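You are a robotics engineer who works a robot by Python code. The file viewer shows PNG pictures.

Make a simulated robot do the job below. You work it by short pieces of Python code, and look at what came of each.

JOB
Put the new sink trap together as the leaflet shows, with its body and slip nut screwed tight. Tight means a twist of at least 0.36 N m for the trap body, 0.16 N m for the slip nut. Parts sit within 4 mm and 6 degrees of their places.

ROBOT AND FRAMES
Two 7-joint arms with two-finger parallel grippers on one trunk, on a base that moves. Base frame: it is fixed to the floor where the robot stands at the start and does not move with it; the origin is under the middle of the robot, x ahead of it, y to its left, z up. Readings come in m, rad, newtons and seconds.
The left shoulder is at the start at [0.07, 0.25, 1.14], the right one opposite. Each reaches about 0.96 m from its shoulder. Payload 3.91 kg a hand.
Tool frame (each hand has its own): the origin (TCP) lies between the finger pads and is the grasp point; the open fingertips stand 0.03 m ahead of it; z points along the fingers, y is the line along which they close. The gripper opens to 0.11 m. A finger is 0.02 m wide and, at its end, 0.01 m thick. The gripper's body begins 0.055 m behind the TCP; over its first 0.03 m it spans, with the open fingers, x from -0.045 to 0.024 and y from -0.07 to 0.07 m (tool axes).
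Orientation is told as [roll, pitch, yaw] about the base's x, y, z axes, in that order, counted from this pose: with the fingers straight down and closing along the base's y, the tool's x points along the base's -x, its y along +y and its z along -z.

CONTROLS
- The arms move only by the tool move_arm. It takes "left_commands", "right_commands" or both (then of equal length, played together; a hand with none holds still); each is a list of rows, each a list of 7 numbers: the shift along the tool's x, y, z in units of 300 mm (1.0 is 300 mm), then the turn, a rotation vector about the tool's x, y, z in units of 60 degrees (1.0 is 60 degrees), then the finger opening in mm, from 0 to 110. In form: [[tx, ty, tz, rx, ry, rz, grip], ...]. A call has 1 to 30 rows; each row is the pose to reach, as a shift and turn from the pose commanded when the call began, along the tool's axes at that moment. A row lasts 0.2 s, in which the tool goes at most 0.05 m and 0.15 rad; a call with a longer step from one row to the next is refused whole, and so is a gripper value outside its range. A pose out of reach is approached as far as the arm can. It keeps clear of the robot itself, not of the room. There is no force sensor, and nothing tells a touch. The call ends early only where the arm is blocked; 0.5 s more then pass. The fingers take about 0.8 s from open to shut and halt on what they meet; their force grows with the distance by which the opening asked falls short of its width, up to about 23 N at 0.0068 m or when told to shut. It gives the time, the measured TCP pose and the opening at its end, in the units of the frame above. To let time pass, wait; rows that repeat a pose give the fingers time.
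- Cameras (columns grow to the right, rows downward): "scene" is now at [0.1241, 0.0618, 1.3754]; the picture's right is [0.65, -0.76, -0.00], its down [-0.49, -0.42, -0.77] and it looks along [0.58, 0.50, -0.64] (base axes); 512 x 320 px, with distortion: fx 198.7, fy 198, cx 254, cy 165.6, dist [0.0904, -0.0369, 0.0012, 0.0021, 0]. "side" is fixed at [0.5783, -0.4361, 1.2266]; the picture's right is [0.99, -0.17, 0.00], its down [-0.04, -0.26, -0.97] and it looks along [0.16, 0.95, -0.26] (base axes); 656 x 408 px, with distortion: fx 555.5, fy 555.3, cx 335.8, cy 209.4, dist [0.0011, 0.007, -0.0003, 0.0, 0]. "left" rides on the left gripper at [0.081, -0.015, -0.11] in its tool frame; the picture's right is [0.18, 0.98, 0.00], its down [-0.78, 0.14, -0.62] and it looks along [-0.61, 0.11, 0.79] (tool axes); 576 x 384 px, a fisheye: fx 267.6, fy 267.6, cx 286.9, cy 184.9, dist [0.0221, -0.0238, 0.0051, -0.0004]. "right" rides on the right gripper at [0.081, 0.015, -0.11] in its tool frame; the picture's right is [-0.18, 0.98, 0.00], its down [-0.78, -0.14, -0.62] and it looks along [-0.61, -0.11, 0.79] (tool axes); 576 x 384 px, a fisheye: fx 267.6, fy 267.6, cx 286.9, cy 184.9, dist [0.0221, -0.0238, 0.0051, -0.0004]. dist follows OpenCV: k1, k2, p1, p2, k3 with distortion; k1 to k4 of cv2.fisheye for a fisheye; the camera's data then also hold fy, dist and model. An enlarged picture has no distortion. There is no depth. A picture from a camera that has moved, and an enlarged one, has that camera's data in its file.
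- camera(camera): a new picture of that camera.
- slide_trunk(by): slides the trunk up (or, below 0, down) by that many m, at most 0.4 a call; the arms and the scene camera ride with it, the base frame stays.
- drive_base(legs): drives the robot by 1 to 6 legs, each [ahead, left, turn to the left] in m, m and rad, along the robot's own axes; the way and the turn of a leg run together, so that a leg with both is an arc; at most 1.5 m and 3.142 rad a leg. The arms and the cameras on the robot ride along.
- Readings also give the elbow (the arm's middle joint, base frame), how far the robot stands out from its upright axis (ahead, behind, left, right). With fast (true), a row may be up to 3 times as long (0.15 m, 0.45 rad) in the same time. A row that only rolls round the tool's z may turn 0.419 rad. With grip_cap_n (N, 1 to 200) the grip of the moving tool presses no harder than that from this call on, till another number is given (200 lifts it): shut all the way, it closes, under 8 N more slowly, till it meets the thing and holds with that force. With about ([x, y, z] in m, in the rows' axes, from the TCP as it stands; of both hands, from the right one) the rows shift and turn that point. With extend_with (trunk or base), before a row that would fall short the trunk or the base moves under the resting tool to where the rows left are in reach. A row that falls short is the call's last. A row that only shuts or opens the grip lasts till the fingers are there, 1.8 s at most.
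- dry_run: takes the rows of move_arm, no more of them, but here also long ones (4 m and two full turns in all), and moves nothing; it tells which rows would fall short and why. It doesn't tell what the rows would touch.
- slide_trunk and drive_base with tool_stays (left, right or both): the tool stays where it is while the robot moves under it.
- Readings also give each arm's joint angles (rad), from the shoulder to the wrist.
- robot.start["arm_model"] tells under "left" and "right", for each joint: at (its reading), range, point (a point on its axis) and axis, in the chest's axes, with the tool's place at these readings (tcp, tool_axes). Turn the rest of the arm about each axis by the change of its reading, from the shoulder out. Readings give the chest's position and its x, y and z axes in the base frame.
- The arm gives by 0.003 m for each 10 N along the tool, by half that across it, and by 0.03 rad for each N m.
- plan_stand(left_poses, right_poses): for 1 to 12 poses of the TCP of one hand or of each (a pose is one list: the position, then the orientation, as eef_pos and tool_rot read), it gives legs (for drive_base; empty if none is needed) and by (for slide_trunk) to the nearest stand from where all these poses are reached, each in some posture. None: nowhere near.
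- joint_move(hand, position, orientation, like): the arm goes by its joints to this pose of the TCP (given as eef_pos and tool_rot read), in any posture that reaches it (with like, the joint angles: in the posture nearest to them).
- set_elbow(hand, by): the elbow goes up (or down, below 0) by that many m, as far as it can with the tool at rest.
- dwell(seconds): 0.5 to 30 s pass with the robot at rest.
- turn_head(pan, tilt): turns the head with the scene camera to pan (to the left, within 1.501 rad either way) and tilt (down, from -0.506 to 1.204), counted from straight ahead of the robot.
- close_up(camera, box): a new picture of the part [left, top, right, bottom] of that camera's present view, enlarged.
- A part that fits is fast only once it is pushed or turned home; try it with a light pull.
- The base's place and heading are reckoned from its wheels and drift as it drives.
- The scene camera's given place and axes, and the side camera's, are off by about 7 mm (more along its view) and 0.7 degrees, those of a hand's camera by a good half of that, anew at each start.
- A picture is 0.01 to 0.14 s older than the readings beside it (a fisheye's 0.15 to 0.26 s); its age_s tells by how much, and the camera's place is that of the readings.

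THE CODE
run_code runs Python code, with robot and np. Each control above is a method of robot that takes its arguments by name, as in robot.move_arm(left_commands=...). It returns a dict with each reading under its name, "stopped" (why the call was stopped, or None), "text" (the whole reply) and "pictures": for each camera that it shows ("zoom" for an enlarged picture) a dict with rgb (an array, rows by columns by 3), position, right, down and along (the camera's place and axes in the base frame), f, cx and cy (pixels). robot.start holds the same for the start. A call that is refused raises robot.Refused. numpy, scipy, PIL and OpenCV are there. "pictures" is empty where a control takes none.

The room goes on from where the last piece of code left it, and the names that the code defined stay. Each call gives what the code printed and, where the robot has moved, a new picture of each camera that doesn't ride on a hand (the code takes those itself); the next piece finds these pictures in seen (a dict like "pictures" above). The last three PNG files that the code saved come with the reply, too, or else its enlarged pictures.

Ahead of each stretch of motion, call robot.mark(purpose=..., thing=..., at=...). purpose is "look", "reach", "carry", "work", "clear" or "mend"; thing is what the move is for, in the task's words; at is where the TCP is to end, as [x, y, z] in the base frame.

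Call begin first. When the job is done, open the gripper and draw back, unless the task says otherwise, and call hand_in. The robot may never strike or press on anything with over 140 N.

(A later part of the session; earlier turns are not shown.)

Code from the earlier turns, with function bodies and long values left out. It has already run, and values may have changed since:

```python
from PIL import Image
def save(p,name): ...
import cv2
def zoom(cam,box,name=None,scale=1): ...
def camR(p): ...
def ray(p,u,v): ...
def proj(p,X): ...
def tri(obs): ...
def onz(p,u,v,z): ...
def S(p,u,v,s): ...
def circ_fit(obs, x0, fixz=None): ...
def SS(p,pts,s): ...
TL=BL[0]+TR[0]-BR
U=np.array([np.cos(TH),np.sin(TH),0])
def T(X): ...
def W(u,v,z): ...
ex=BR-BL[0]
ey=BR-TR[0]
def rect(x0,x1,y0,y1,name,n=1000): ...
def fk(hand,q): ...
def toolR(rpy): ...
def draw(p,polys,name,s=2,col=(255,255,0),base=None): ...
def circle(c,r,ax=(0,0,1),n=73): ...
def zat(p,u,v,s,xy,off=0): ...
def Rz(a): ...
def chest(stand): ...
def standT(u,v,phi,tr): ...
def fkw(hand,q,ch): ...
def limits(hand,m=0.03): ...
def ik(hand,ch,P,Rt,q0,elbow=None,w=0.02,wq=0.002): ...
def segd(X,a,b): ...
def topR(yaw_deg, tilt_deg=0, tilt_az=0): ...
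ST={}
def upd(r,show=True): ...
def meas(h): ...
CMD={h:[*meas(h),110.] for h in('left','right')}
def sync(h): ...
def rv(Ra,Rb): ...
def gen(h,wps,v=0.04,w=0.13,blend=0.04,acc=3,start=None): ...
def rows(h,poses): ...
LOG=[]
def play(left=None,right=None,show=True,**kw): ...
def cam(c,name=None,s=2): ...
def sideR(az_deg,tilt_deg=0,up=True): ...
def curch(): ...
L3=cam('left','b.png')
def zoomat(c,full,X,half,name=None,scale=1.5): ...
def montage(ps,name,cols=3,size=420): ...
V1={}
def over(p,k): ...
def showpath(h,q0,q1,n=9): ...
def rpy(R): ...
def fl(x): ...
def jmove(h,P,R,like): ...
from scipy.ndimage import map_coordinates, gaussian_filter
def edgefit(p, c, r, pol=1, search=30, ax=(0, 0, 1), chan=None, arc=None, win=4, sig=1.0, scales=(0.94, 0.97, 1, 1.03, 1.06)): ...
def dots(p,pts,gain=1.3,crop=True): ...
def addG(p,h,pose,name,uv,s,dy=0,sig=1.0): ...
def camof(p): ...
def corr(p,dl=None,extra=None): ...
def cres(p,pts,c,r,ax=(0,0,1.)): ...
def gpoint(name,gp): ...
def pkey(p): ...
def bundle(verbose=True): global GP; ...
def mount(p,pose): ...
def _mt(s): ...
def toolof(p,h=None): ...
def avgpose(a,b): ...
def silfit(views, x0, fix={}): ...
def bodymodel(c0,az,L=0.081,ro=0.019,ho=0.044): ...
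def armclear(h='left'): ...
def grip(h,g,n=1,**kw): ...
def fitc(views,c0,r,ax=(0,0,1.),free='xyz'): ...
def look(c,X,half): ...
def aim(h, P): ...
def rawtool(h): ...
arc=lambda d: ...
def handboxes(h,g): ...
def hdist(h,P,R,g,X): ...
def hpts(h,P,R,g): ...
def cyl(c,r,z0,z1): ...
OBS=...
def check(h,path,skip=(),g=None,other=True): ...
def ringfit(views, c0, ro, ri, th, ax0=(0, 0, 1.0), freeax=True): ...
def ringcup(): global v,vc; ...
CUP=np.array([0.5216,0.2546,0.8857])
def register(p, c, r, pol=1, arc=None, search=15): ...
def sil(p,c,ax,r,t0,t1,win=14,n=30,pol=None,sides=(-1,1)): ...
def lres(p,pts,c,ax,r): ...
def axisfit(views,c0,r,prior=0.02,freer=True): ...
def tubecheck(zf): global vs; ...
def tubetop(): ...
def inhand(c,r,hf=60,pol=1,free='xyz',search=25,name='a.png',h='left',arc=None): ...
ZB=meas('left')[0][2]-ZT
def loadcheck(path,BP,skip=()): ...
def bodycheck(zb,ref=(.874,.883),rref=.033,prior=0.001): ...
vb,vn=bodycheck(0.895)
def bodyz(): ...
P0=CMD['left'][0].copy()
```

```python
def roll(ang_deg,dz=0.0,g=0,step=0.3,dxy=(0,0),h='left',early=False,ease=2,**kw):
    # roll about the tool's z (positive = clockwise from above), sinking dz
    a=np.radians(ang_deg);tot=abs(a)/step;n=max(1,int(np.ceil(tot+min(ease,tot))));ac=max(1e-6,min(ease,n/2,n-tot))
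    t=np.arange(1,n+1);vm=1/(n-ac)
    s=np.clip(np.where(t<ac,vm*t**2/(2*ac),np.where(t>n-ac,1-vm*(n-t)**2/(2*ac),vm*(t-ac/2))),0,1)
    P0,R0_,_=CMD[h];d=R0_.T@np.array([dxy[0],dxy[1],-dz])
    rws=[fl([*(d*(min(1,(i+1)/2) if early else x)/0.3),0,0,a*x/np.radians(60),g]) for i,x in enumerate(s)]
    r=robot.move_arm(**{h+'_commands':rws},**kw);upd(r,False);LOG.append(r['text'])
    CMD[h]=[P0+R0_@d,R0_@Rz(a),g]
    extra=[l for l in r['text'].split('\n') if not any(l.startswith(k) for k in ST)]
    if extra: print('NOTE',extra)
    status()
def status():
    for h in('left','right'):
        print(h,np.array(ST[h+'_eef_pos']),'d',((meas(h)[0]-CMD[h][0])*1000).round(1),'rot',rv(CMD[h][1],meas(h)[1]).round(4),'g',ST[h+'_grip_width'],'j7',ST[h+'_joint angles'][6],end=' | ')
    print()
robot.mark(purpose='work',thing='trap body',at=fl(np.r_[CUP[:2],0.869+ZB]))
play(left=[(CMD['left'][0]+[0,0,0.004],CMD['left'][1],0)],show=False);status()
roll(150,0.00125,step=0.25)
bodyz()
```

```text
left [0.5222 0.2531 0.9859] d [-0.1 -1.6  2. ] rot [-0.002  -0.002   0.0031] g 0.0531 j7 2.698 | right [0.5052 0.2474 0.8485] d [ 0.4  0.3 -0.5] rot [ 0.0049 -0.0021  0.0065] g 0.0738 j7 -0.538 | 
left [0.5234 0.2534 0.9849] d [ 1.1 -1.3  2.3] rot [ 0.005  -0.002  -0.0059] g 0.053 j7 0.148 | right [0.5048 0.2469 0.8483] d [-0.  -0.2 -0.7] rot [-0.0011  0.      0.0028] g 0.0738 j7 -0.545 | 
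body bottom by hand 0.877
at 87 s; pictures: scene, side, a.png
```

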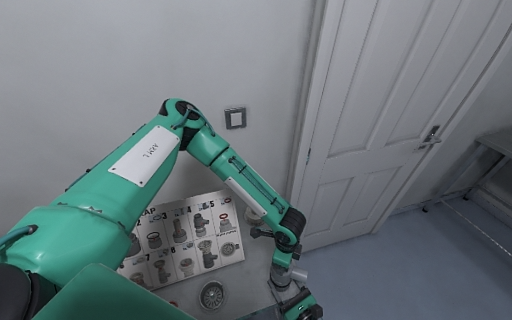

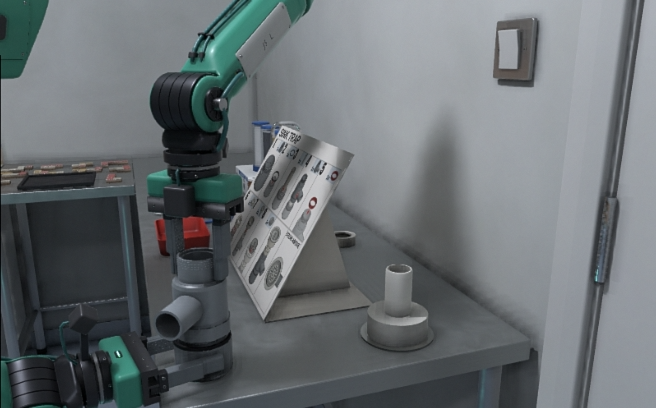

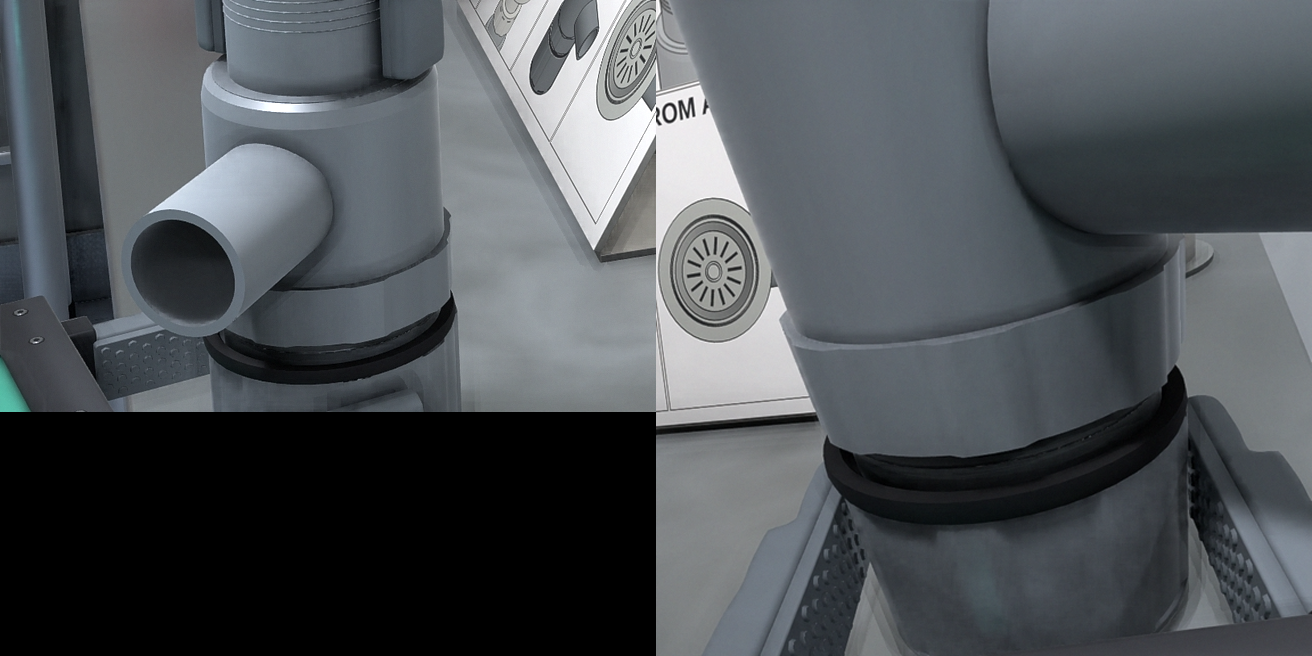

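```python
ZS=[]
def bodyz(zb=None,name='a.png'):
    zb=meas('left')[0][2]-ZB if zb is None else zb
    p=look('side',np.r_[CUP[:2],.91],38);pr=look('right',np.r_[CUP[:2],.885],110)
    c=np.r_[0.5215,0.2550,zb+0.0715]
    pts=edgefit(p,c,.035,-1,7,arc=lambda d:d[:,1]<-0.024,scales=(1,),win=3);x,e=fitc([(p,pts)],c,.035,free='z')
    ZS.append(p);print('body bottom by hand',round(zb,4),'by picture',round(x[2]-0.0715,4),e,len(pts))
    montage([dots(p,pts,1.4,False),np.clip(pr['rgb']*1.5,0,255).astype('uint8')],name,2,656)
bodyz(name='b.png')
roll(172,0.0015,step=0.3)
bodyz()
```

```text
body bottom by hand 0.877 by picture 0.8743 0.14 6
left [0.5234 0.2535 0.9842] d [ 1.1 -1.2  3.1] rot [-0.002   0.001   0.0053] g 0.053 j7 -2.843 | right [0.5053 0.2474 0.8483] d [ 0.5  0.3 -0.7] rot [0.0009 0.0005 0.0017] g 0.0738 j7 -0.538 | 
body bottom by hand 0.8763 by picture 0.8786 0.13 16
at 89 s; pictures: scene, side, b.png, a.png
```

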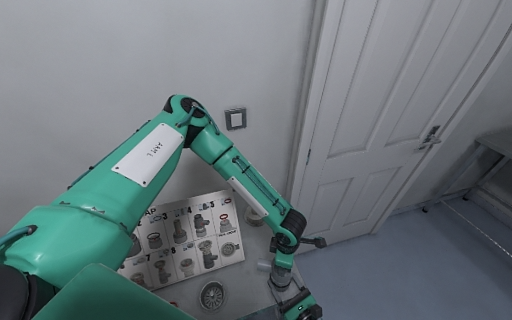

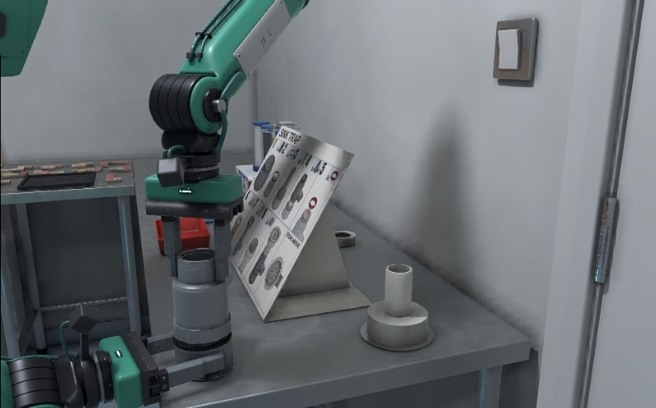

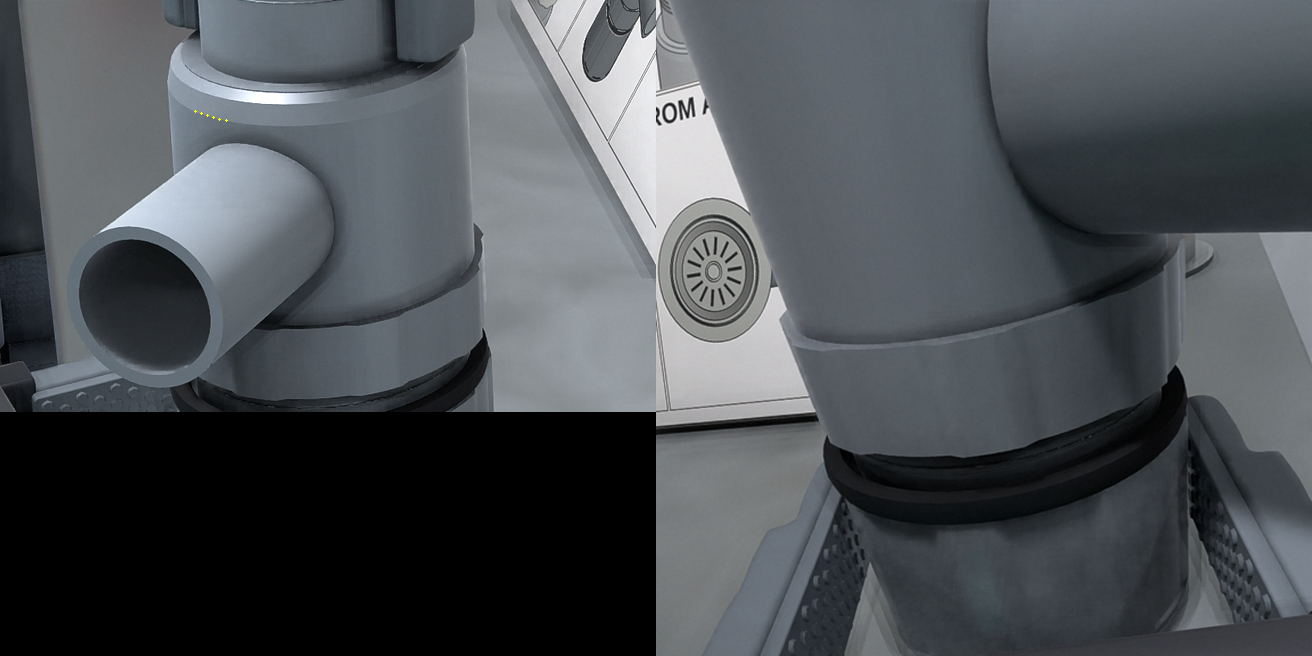

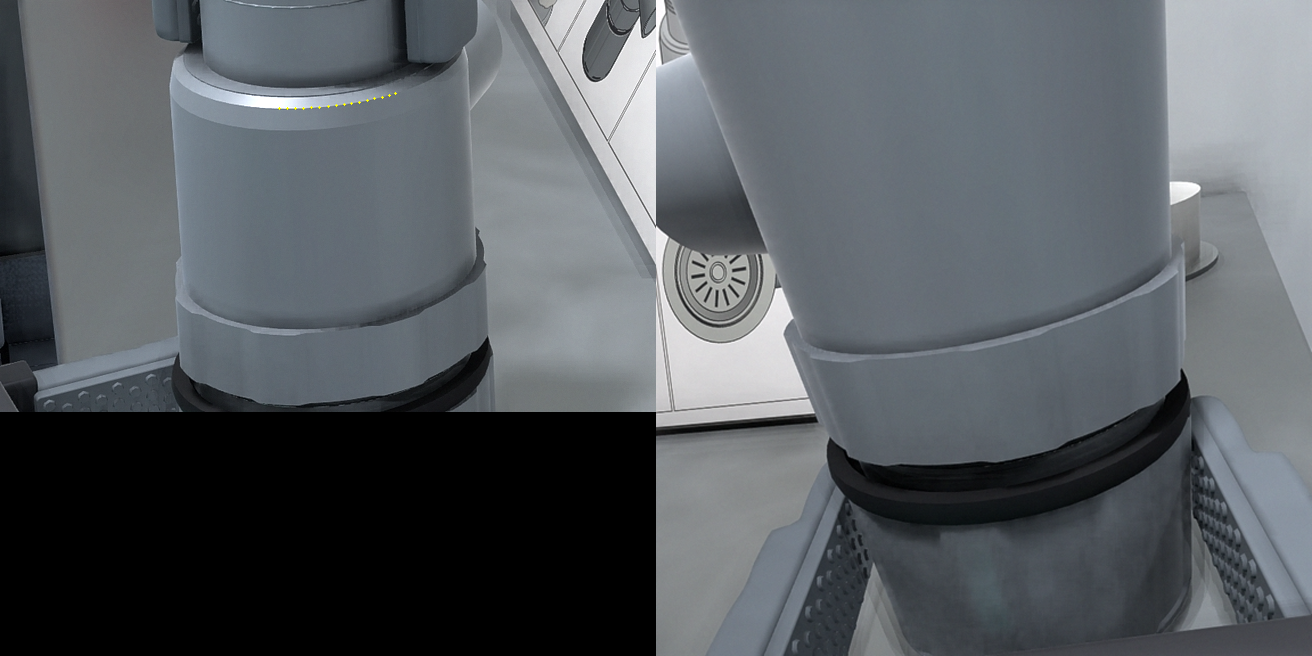

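```python
def regrip(back,gopen,lift,cap=200):
    P,R,_=CMD['left']
    play(left=[(P+[0,0,lift],R,0)],show=False);grip('left',gopen)
    roll(-back,0,g=gopen,step=0.4,ease=1.5)
    grip('left',0,grip_cap_n=cap);status()
regrip(322,66,0.003)
roll(322,0.0027+0.001,step=0.33)
bodyz()
```

```text
left [0.5225 0.2548 0.9843] d [0.2 0.1 0.2] rot [-0.003  -0.004   0.0001] g 0.0663 j7 2.517 | right [0.5051 0.2471 0.8485] d [ 0.3 -0.  -0.5] rot [ 0.0011 -0.0027 -0.0006] g 0.0738 j7 -0.545 | 
left [0.5219 0.2555 0.9856] d [-0.4  0.8  1.5] rot [-0.001   0.     -0.0039] g 0.0533 j7 2.515 | right [0.5051 0.2473 0.8485] d [ 0.3  0.2 -0.5] rot [ 0.0041 -0.0017 -0.0022] g 0.0738 j7 -0.546 | 
left [0.5223 0.256  0.9824] d [0.  1.3 2. ] rot [-0.001   0.004   0.0023] g 0.0533 j7 -2.833 | right [0.5051 0.2473 0.8486] d [ 0.3  0.2 -0.4] rot [ 0.0021 -0.004  -0.0042] g 0.0738 j7 -0.553 | 
body bottom by hand 0.8745 by picture 0.8761 0.2 27
at 100 s; pictures: scene, side, a.png
```

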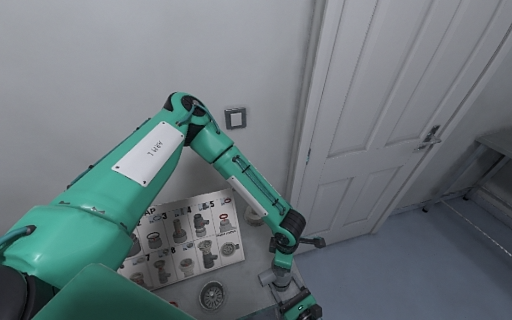

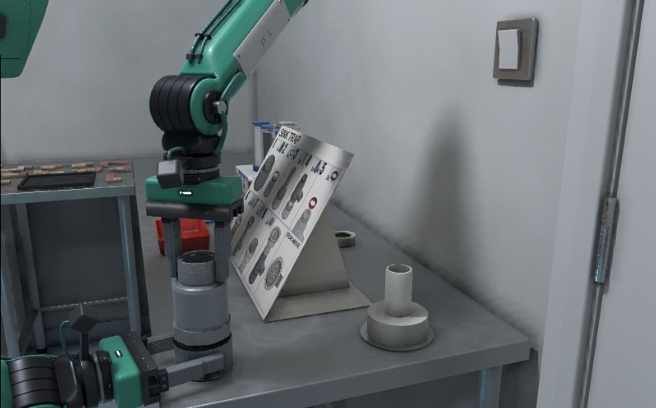

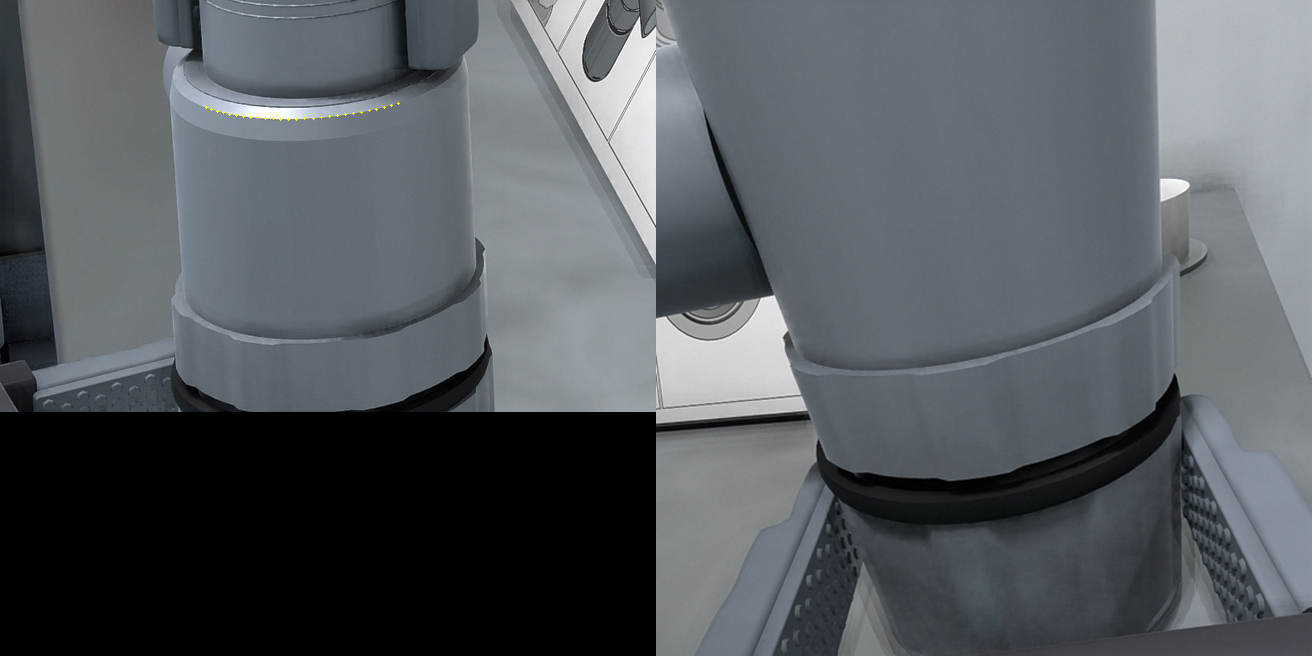

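```python
def outlet_az(zb,guess):
    # azimuth of the outlet, from the scene and side pictures (overlay)
    ims=[]
    for c,hf in(('scene',27),('side',58)):
        p=look(c,np.r_[CUP[:2],zb+.05],hf);d=np.array([np.cos(guess),np.sin(guess),0]);c0=np.r_[0.5215,0.255,zb]
        ims.append(draw(p,[circle(c0+d*.081+[0,0,.044],.0185,d)],None,1))
    montage(ims,'b.png',2,600)
regrip(322,66,0.001,cap=16)
roll(322,0.0025,step=0.3)
bodyz()
TURNS=150+172+322+322
outlet_az(0.871,np.radians(-71+105-TURNS))
```

```text
left [0.5224 0.2549 0.9818] d [0.1 0.2 0.4] rot [ 0.001   0.003  -0.0039] g 0.0663 j7 2.515 | right [0.5052 0.2472 0.8484] d [ 0.4  0.1 -0.6] rot [ 0.0001 -0.0007 -0.0004] g 0.0738 j7 -0.548 | 
left [0.523  0.2547 0.9818] d [ 0.7 -0.   0.4] rot [-0.001   0.001   0.0001] g 0.0527 j7 2.508 | right [0.5052 0.247  0.8484] d [ 0.4 -0.1 -0.6] rot [ 0.0009 -0.0013  0.0013] g 0.0738 j7 -0.548 | 
left [0.5232 0.2557 0.9784] d [ 0.9  1.  -0.5] rot [0.001  0.006  0.0033] g 0.0524 j7 -2.833 | right [0.5054 0.2472 0.8488] d [ 0.6  0.1 -0.2] rot [ 0.0001 -0.0007  0.0003] g 0.0738 j7 -0.548 | 
body bottom by hand 0.8705 by picture 0.8683 0.24 15
at 110 s; pictures: scene, side, a.png, b.png
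```

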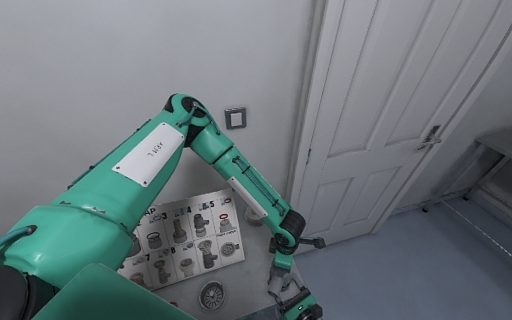

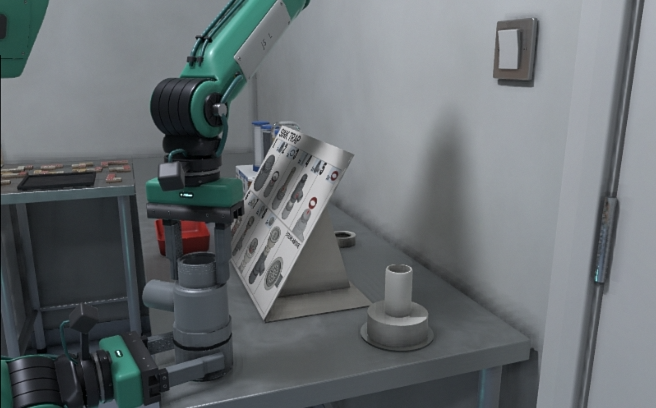

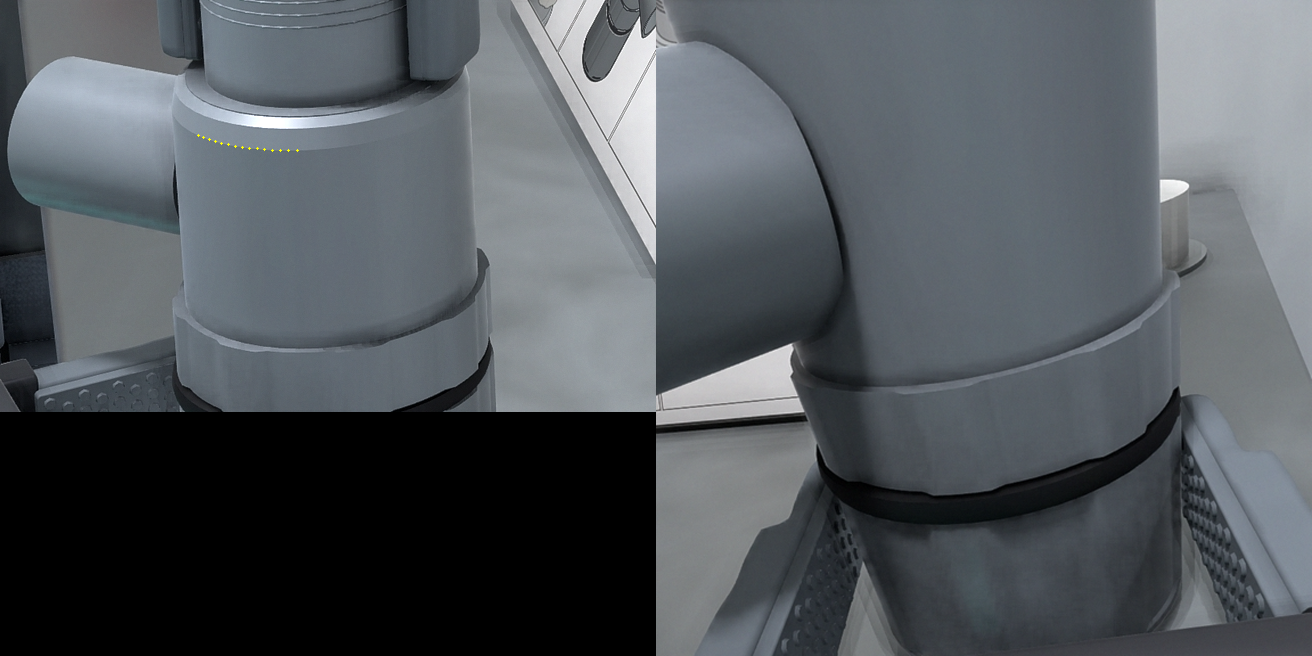

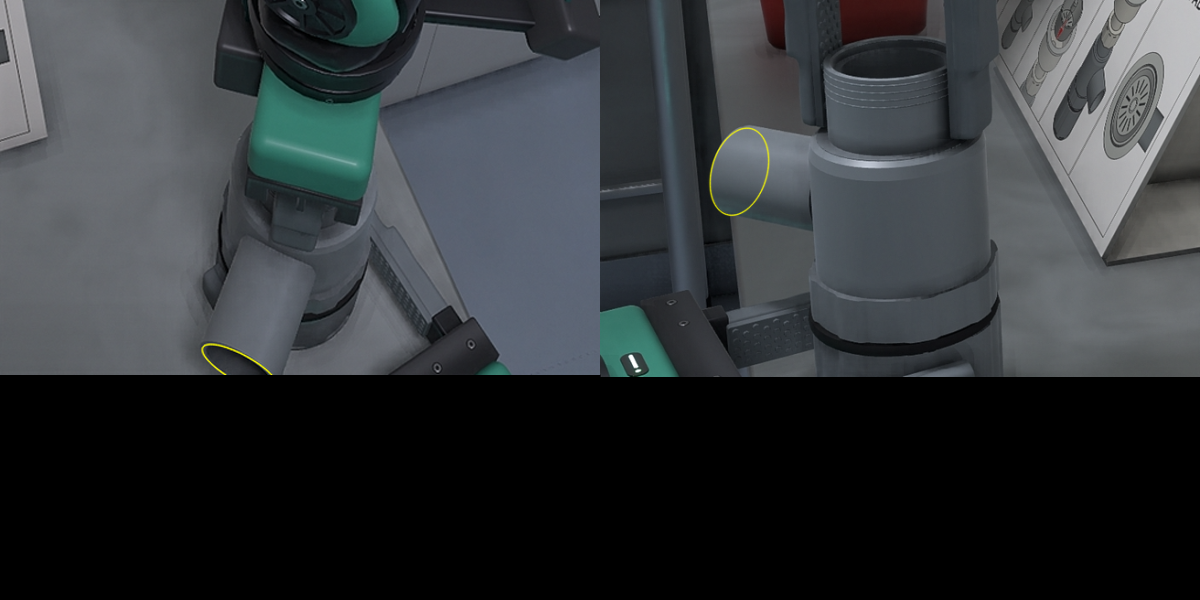

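```python
regrip(270,66,0.0005,cap=16)
def tw(): return rv(CMD['left'][1],meas('left')[1])[2],rv(CMD['right'][1],meas('right')[1])[0]
for i in range(8):
    roll(30,0.00023,step=0.2,ease=1);TURNS+=30
    if tw()[0]<-0.011: break
print('turned',TURNS)
bodyz()
outlet_az(0.8695,np.radians(-71+105-TURNS))
```

```text
left [0.5217 0.2549 0.9787] d [-0.6  0.2 -0.7] rot [-0.003   0.007  -0.0015] g 0.0665 j7 1.662 | right [0.5052 0.2471 0.8484] d [ 0.4 -0.  -0.6] rot [ 0.0021 -0.0008  0.    ] g 0.0738 j7 -0.546 | 
left [0.5212 0.2554 0.9786] d [-1.1  0.7 -0.8] rot [ 0.006  -0.002  -0.0055] g 0.0527 j7 1.669 | right [0.5052 0.2473 0.8485] d [ 0.4  0.2 -0.5] rot [-0.0019 -0.0009 -0.0037] g 0.0738 j7 -0.55 | 
left [0.5217 0.2554 0.9796] d [-0.6  0.7  0.4] rot [ 0.006  -0.003  -0.0001] g 0.0527 j7 1.168 | right [0.5047 0.2461 0.8504] d [-0.1 -1.   1.4] rot [ 0.0001 -0.0028 -0.0039] g 0.0738 j7 -0.557 | 
left [0.5212 0.2555 0.9792] d [-1.1  0.8  0.2] rot [ 0.001  -0.004   0.0033] g 0.0527 j7 0.672 | right [0.5044 0.246  0.8502] d [-0.4 -1.1  1.2] rot [-0.0019 -0.0026 -0.0052] g 0.0738 j7 -0.559 | 
left [0.523  0.2549 0.9791] d [0.7 0.2 0.3] rot [-0.003  -0.004  -0.0033] g 0.0527 j7 0.182 | right [0.5047 0.246  0.8503] d [-0.1 -1.1  1.3] rot [-0.0009 -0.0067 -0.0057] g 0.0738 j7 -0.56 | 
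left [0.5226 0.2544 0.9787] d [ 0.3 -0.3  0.2] rot [-0.001  -0.003  -0.0129] g 0.053 j7 -0.307 | right [0.5047 0.2461 0.8495] d [-0.1 -1.   0.5] rot [-0.0149 -0.001   0.0006] g 0.0738 j7 -0.562 | 
turned 1086
body bottom by hand 0.8708 by picture 0.872 0.08 17
at 120 s; pictures: scene, side, a.png, b.png
```

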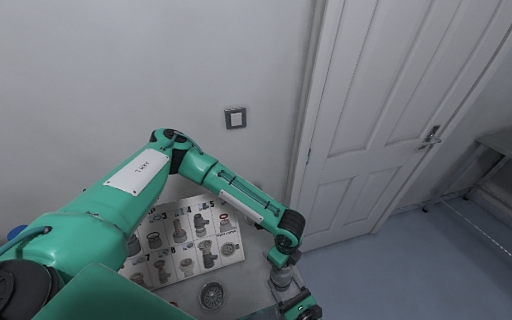

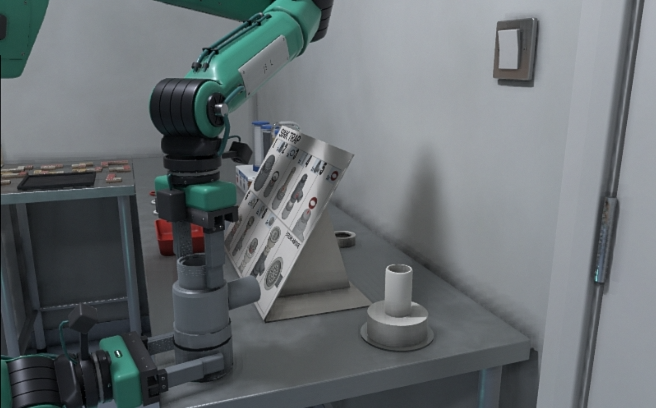

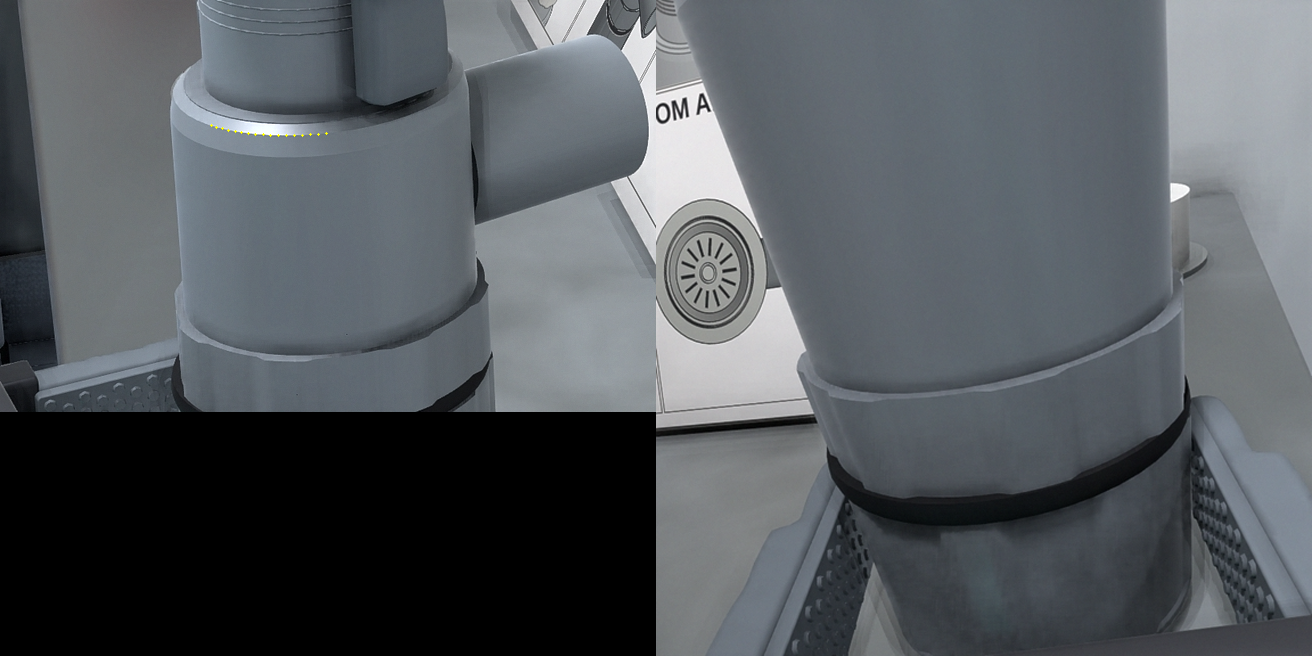

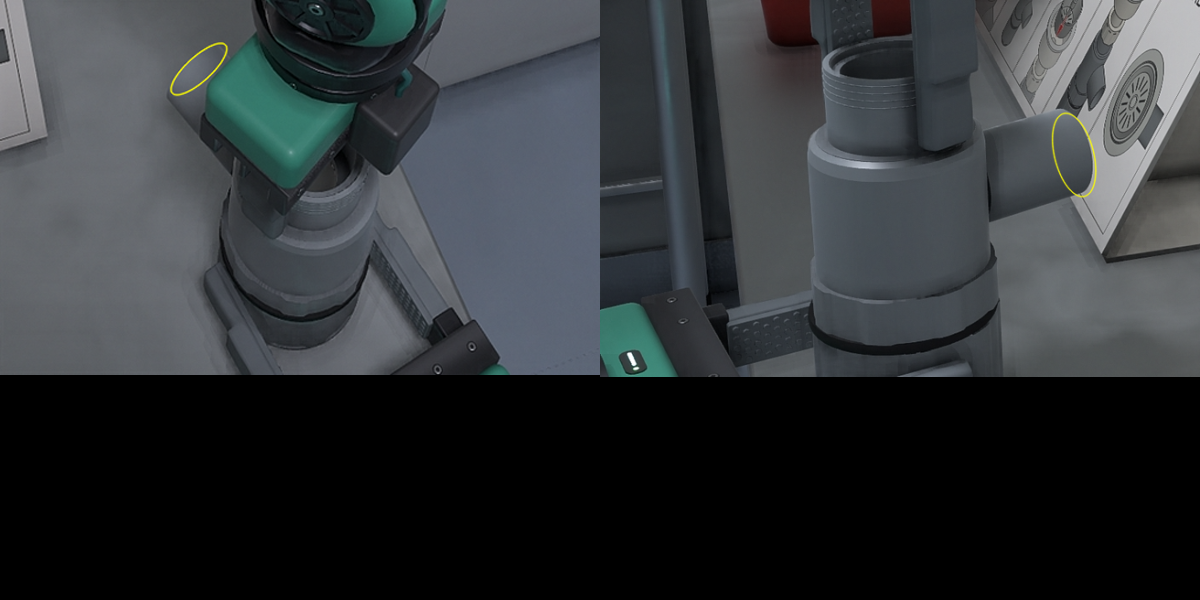

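```python
def snap():
    return [look('side',np.r_[CUP[:2],.905]+U*0.03,48)['rgb'],zoom('right',[180,20,400,240])['rgb'],zoom('left',[170,40,400,270])['rgb']]
A=snap()
grip('left',0,grip_cap_n=200);status()
roll(8,0.0,step=0.07,ease=1);TURNS+=8
B=snap()
roll(8,0.0,step=0.07,ease=1);TURNS+=8
C=snap()
montage([np.clip(x*1.3,0,255).astype('uint8') for x in A+B+C],'a.png',3,480)
```

```text
left [0.5222 0.2547 0.979 ] d [-0.1 -0.   0.5] rot [-0.003  -0.001  -0.0099] g 0.0528 j7 -0.307 | right [0.5044 0.2463 0.8498] d [-0.4 -0.8  0.8] rot [-0.0119  0.0015 -0.0009] g 0.0738 j7 -0.562 | 
left [0.5221 0.2544 0.9792] d [-0.2 -0.3  0.7] rot [-0.002  -0.001  -0.0105] g 0.0532 j7 -0.443 | right [0.5045 0.2465 0.8495] d [-0.3 -0.6  0.5] rot [-0.0151 -0.0012  0.0014] g 0.0738 j7 -0.56 | 
left [0.521  0.255  0.9795] d [-1.3  0.3  1. ] rot [-0.005   0.003  -0.0061] g 0.053 j7 -0.578 | right [0.5047 0.2462 0.8495] d [-0.1 -0.9  0.5] rot [-0.0069 -0.0008  0.0002] g 0.0738 j7 -0.557 |
at 123 s; pictures: scene, side, a.png
```

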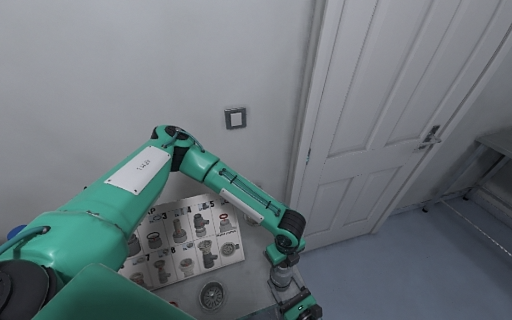

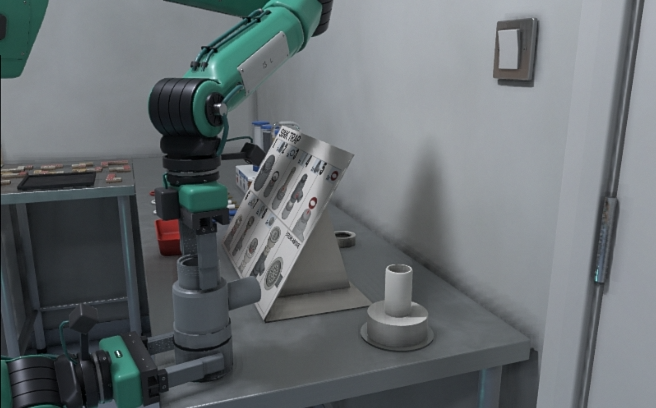

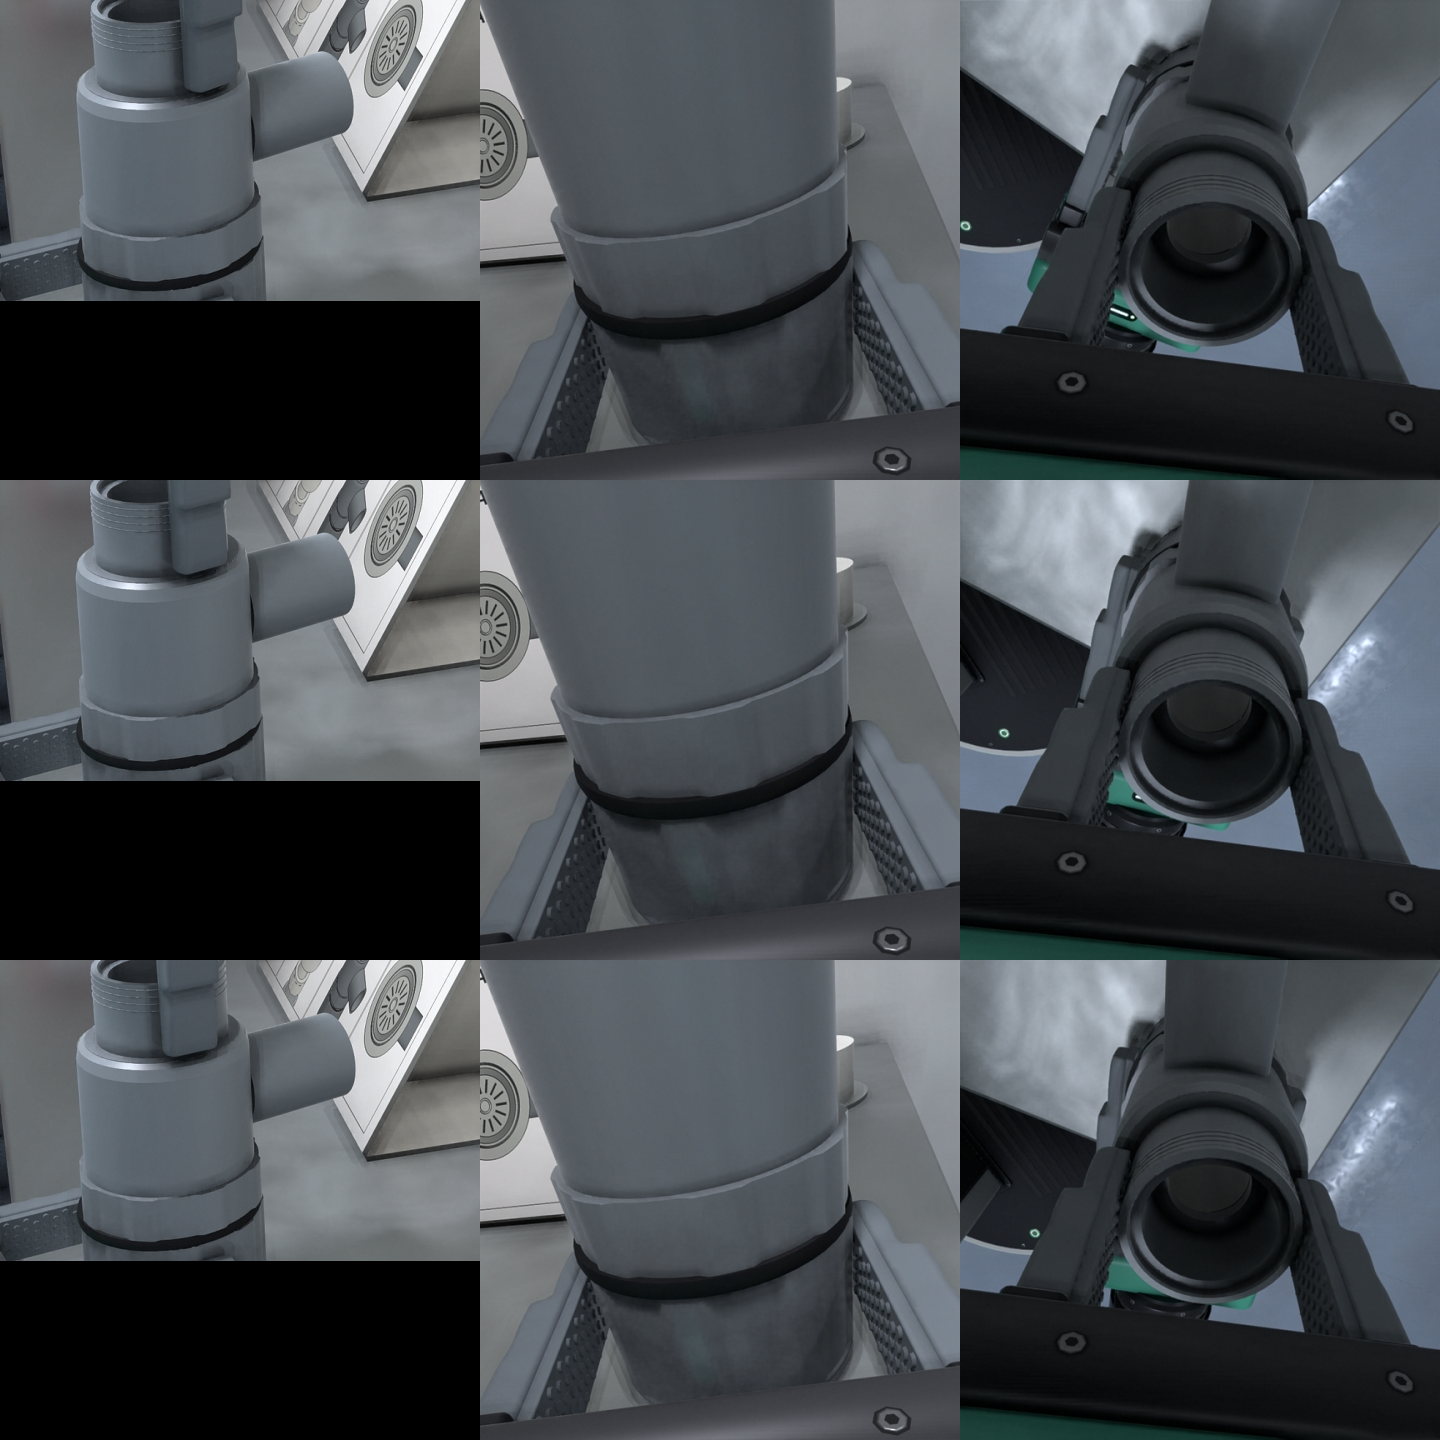

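```python
def fit_az(zb,guess):
    p=look('side',np.r_[CUP[:2],zb+.045]+U*0.03,48);ps=look('scene',np.r_[CUP[:2],zb+.05],27)
    out=[]
    for q in(p,ps):
        g=gaussian_filter(np.log(q['rgb'].astype(float).mean(2)+20),1.0);gy,gx=np.gradient(g);G=np.minimum(np.hypot(gx,gy),0.06)
        best=[]
        for a in guess+np.radians(np.arange(-25,25,0.25)):
            d=np.array([np.cos(a),np.sin(a),0]);c0=np.r_[0.5215,0.255,zb+.044]
            C=circle(c0+d*.081,.0185,d);nrm=(C-(c0+d*.081));view=q['position']-C
            vis=(np.sum(nrm*view,1)>0)|(d@view[0]>0)
            e=c0-q['position'];e-=d*(e@d);s=np.cross(d,e);s/=np.linalg.norm(s)
            X=np.vstack([C[vis]]+[c0+np.linspace(.045,.08,20)[:,None]*d+sg*s*.0185 for sg in(-1,1)])
            uv=proj(q,X);best.append((map_coordinates(G,[uv[:,1],uv[:,0]],order=1,mode='nearest').mean(),np.degrees(a)))
        out.append((round(max(best)[1],2),round(max(best)[0],3)))
    print('outlet az',out);return out
fit_az(0.869,np.radians(31));print('yaw',np.degrees(ST['left_tool_rot'][2]))
robot.mark(purpose='work',thing='trap body',at=fl(np.r_[CUP[:2],0.941]))
grip('left',86)
roll(8,0.037,g=86,step=0.035,ease=1)
grip('left',0);status();print('yaw',np.degrees(ST['left_tool_rot'][2]))
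for i in range(3):
    roll(5,0,step=0.05,ease=1);fit_az(0.869,np.radians(28))
C=snap();montage([np.clip(x*1.3,0,255).astype('uint8') for x in C],'a.png',3,480)
```

```text
outlet az [(np.float64(29.5), np.float64(0.046)), (np.float64(17.25), np.float64(0.035))]
yaw -157.44880210195024
left [0.5232 0.2536 0.943 ] d [ 0.9 -1.1  1.5] rot [-0.     -0.003  -0.0018] g 0.0858 j7 -0.73 | right [0.5047 0.2464 0.8495] d [-0.1 -0.7  0.5] rot [-0.0009 -0.0008 -0.0001] g 0.0738 j7 -0.552 | 
left [0.522  0.2546 0.9423] d [-0.3 -0.1  0.8] rot [ 0.002  -0.003  -0.0018] g 0.0693 j7 -0.73 | right [0.5047 0.2465 0.8495] d [-0.1 -0.6  0.5] rot [-0.0011 -0.0007  0.0003] g 0.0738 j7 -0.552 | 
yaw -165.69939435183406
left [0.5219 0.2541 0.9422] d [-0.4 -0.6  0.7] rot [ 0.005  -0.0001 -0.027 ] g 0.0693 j7 -0.789 | right [0.5045 0.2466 0.8495] d [-0.3 -0.5  0.5] rot [-0.0201 -0.0021  0.0032] g 0.0738 j7 -0.576 | 
outlet az [(np.float64(27.75), np.float64(0.047)), (np.float64(26.0), np.float64(0.035))]
left [0.5216 0.254  0.9421] d [-0.7 -0.7  0.6] rot [ 0.      0.001  -0.0283] g 0.0693 j7 -0.859 | right [0.503  0.2465 0.8483] d [-1.8 -0.6 -0.7] rot [-0.0259 -0.0009 -0.0037] g 0.0738 j7 -0.588 | 
outlet az [(np.float64(23.25), np.float64(0.05)), (np.float64(21.5), np.float64(0.041))]
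left [0.5241 0.2542 0.9422] d [ 1.8 -0.5  0.7] rot [-0.005   0.0011 -0.0206] g 0.0695 j7 -0.955 | right [0.503  0.2464 0.8483] d [-1.8 -0.7 -0.7] rot [-0.0239  0.0003 -0.0028] g 0.0738 j7 -0.579 | 
outlet az [(np.float64(21.5), np.float64(0.055)), (np.float64(3.0), np.float64(0.036))]
at 130 s; pictures: scene, side, a.png
```

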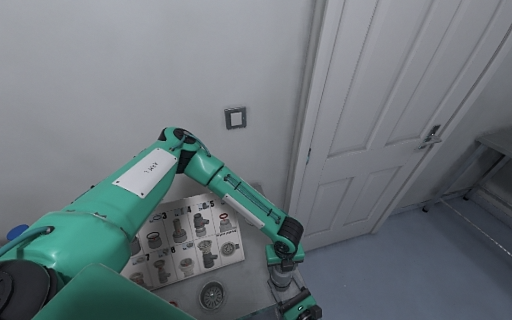

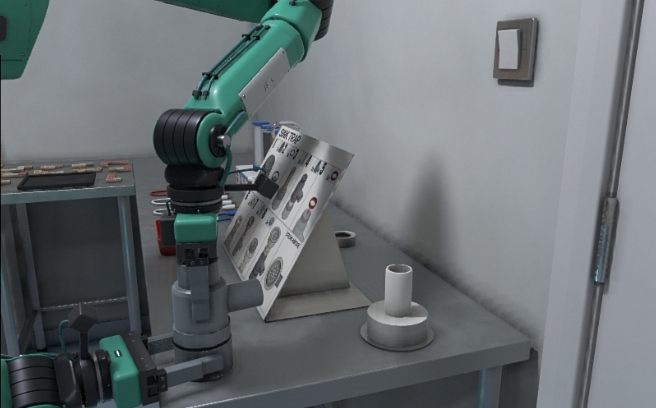

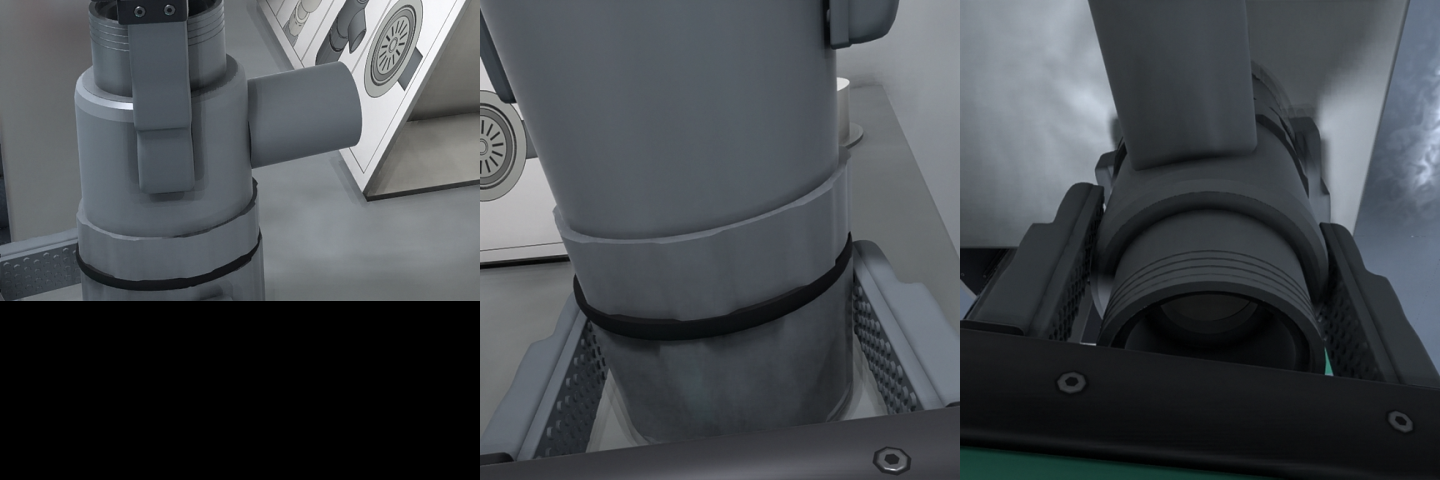

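```python
wc=np.array([0.474,0.632,0.824])
p=corr(V1['side','washer']);uv=proj(p,wc)[0];x0,y0=int(uv[0])-110,int(uv[1])-70
a=cv2.resize(np.clip(p['rgb'][y0:y0+140,x0:x0+220]*1.6,0,255).astype('uint8'),(880,560),interpolation=cv2.INTER_CUBIC);Image.fromarray(a).save('a.png')
def rect2(c,x0,x1,y0,y1,name,n=900):
    f=cam(c);f['cam']=c;f=corr(f);TL2=TL+np.array([0.007,-0.004,0])
    cs=[TL2+a*ex+b*ey for a in (x0,x1) for b in (y0,y1)]
    uv=proj(f,cs);box=[int(uv[:,0].min()-2),int(uv[:,1].min()-2),int(uv[:,0].max()+3),int(uv[:,1].max()+3)]
    p=zoom(c,box);p['cam']=c;p=corr(p)
    w=(x1-x0)*np.linalg.norm(ex);h=(y1-y0)*np.linalg.norm(ey);s=n/max(w,h);Wd,Hh=int(w*s),int(h*s)
    a,b=np.meshgrid(np.linspace(x0,x1,Wd),np.linspace(y0,y1,Hh))
    uv=proj(p,TL2+a.reshape(-1,1)*ex+b.reshape(-1,1)*ey).reshape(Hh,Wd,2).astype('float32')
    im=cv2.remap(p['rgb'],uv[...,0],uv[...,1],cv2.INTER_CUBIC);im=np.clip(im.astype(float)*1.4,0,255).astype('uint8')
    Image.fromarray(im).save(name);return im
rect2('side',0.78,1.0,0.08,0.56,'b.png')
rect2('scene',0.0,0.22,0.52,1.0,'c.png');0
```

```text
at 130 s; pictures: a.png, b.png, c.png
```

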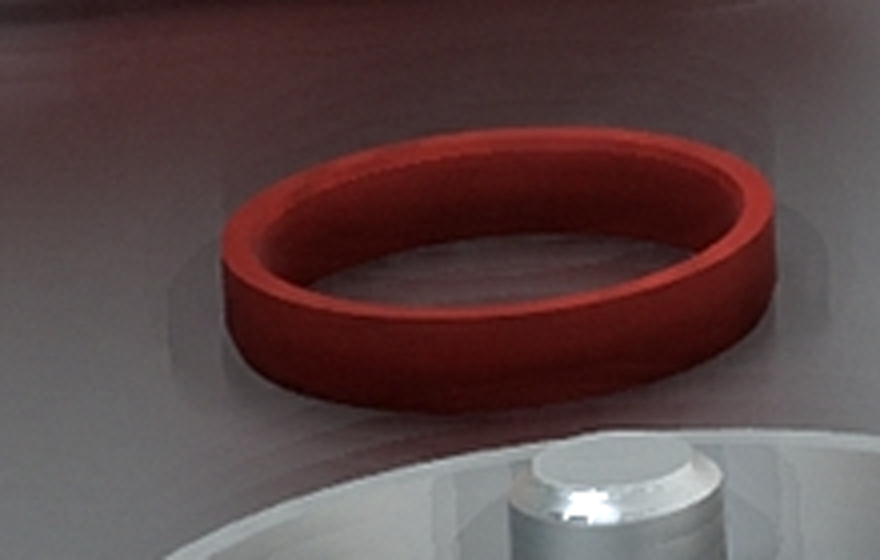

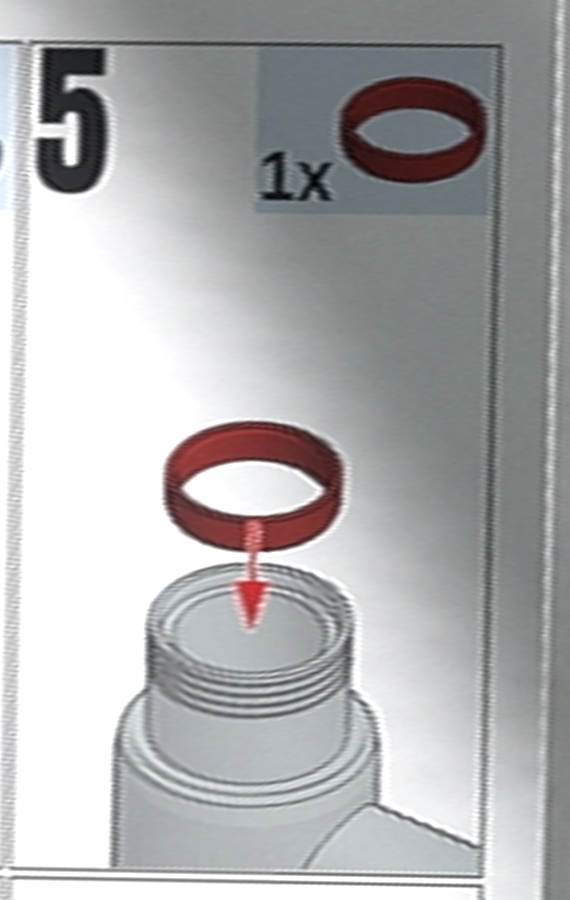

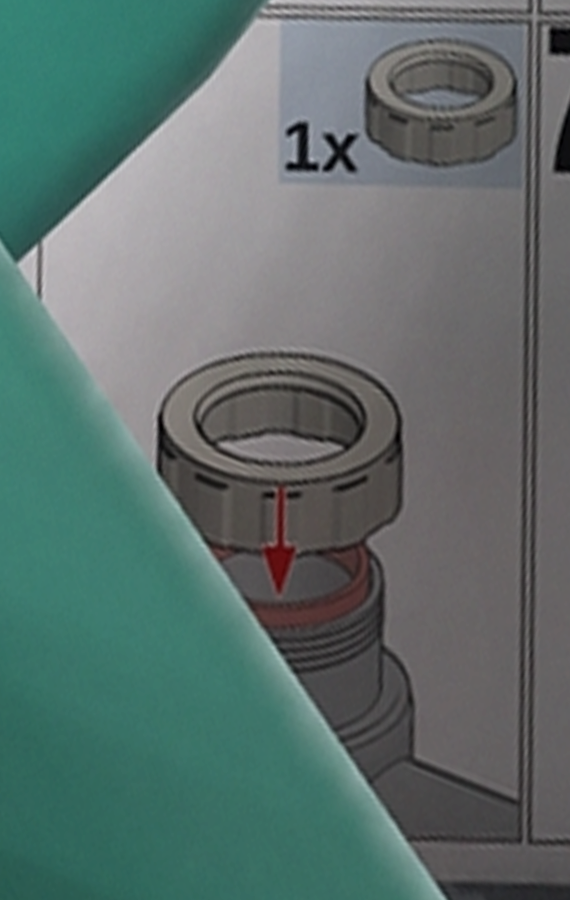

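```python
red=lambda g:np.clip(128+2*(g[...,0]-(g[...,1]+g[...,2])/2),0,255)
p=corr(V1['side','washer']);wc=onz(p,x0+499/4,y0+222/4,0.829);print(wc,T(wc),T(onz(*S(corr(L3),375,5,2),0.826)))
def outl(az,zb=0.869): d=np.array([np.cos(az),np.sin(az),0]);return np.vstack([circle(np.r_[CUP[:2],zb+.044]+t*d,.019,d,25) for t in np.linspace(.04,.082,5)])
OBS['asm']=np.vstack([cyl(CUP,.038,.82,.888),cyl(CUP,.035,.888,.944),cyl(CUP,.027,.944,.975),outl(np.radians(21))])
OBS['tray']=np.array([W(u,v,z) for u in np.linspace(.02,.17,12) for v in np.linspace(.53,.72,12) for z in(.83,.87)])
P0=CMD['left'][0].copy()
robot.mark(purpose='clear',thing='trap body',at=fl(P0+[0,0,0.09]))
grip('left',88)
Rw=topR(-90)
path=gen('left',[(P0+[0,0,0.095],None,88),(W(.07,.25,1.03),topR(-140),75),(np.r_[wc[:2],0.94],Rw,66),(np.r_[wc[:2],0.895],Rw,66)],blend=0.035)
check('left',path)
```

```text
[0.479  0.6321 0.829 ] [0.0928 0.4478 0.829 ] [0.0917 0.4481 0.826 ]
21 rows {'leaf': 0.044, 'drain': 0.194, 'strainer': 0.081, 'switch': 0.355, 'asm': 0.009, 'tray': 0.07, 'other': 0.057, 'wall': 0.37, 'table': 0.045} every row is in reach
at 130 s; pictures: scene, side
```

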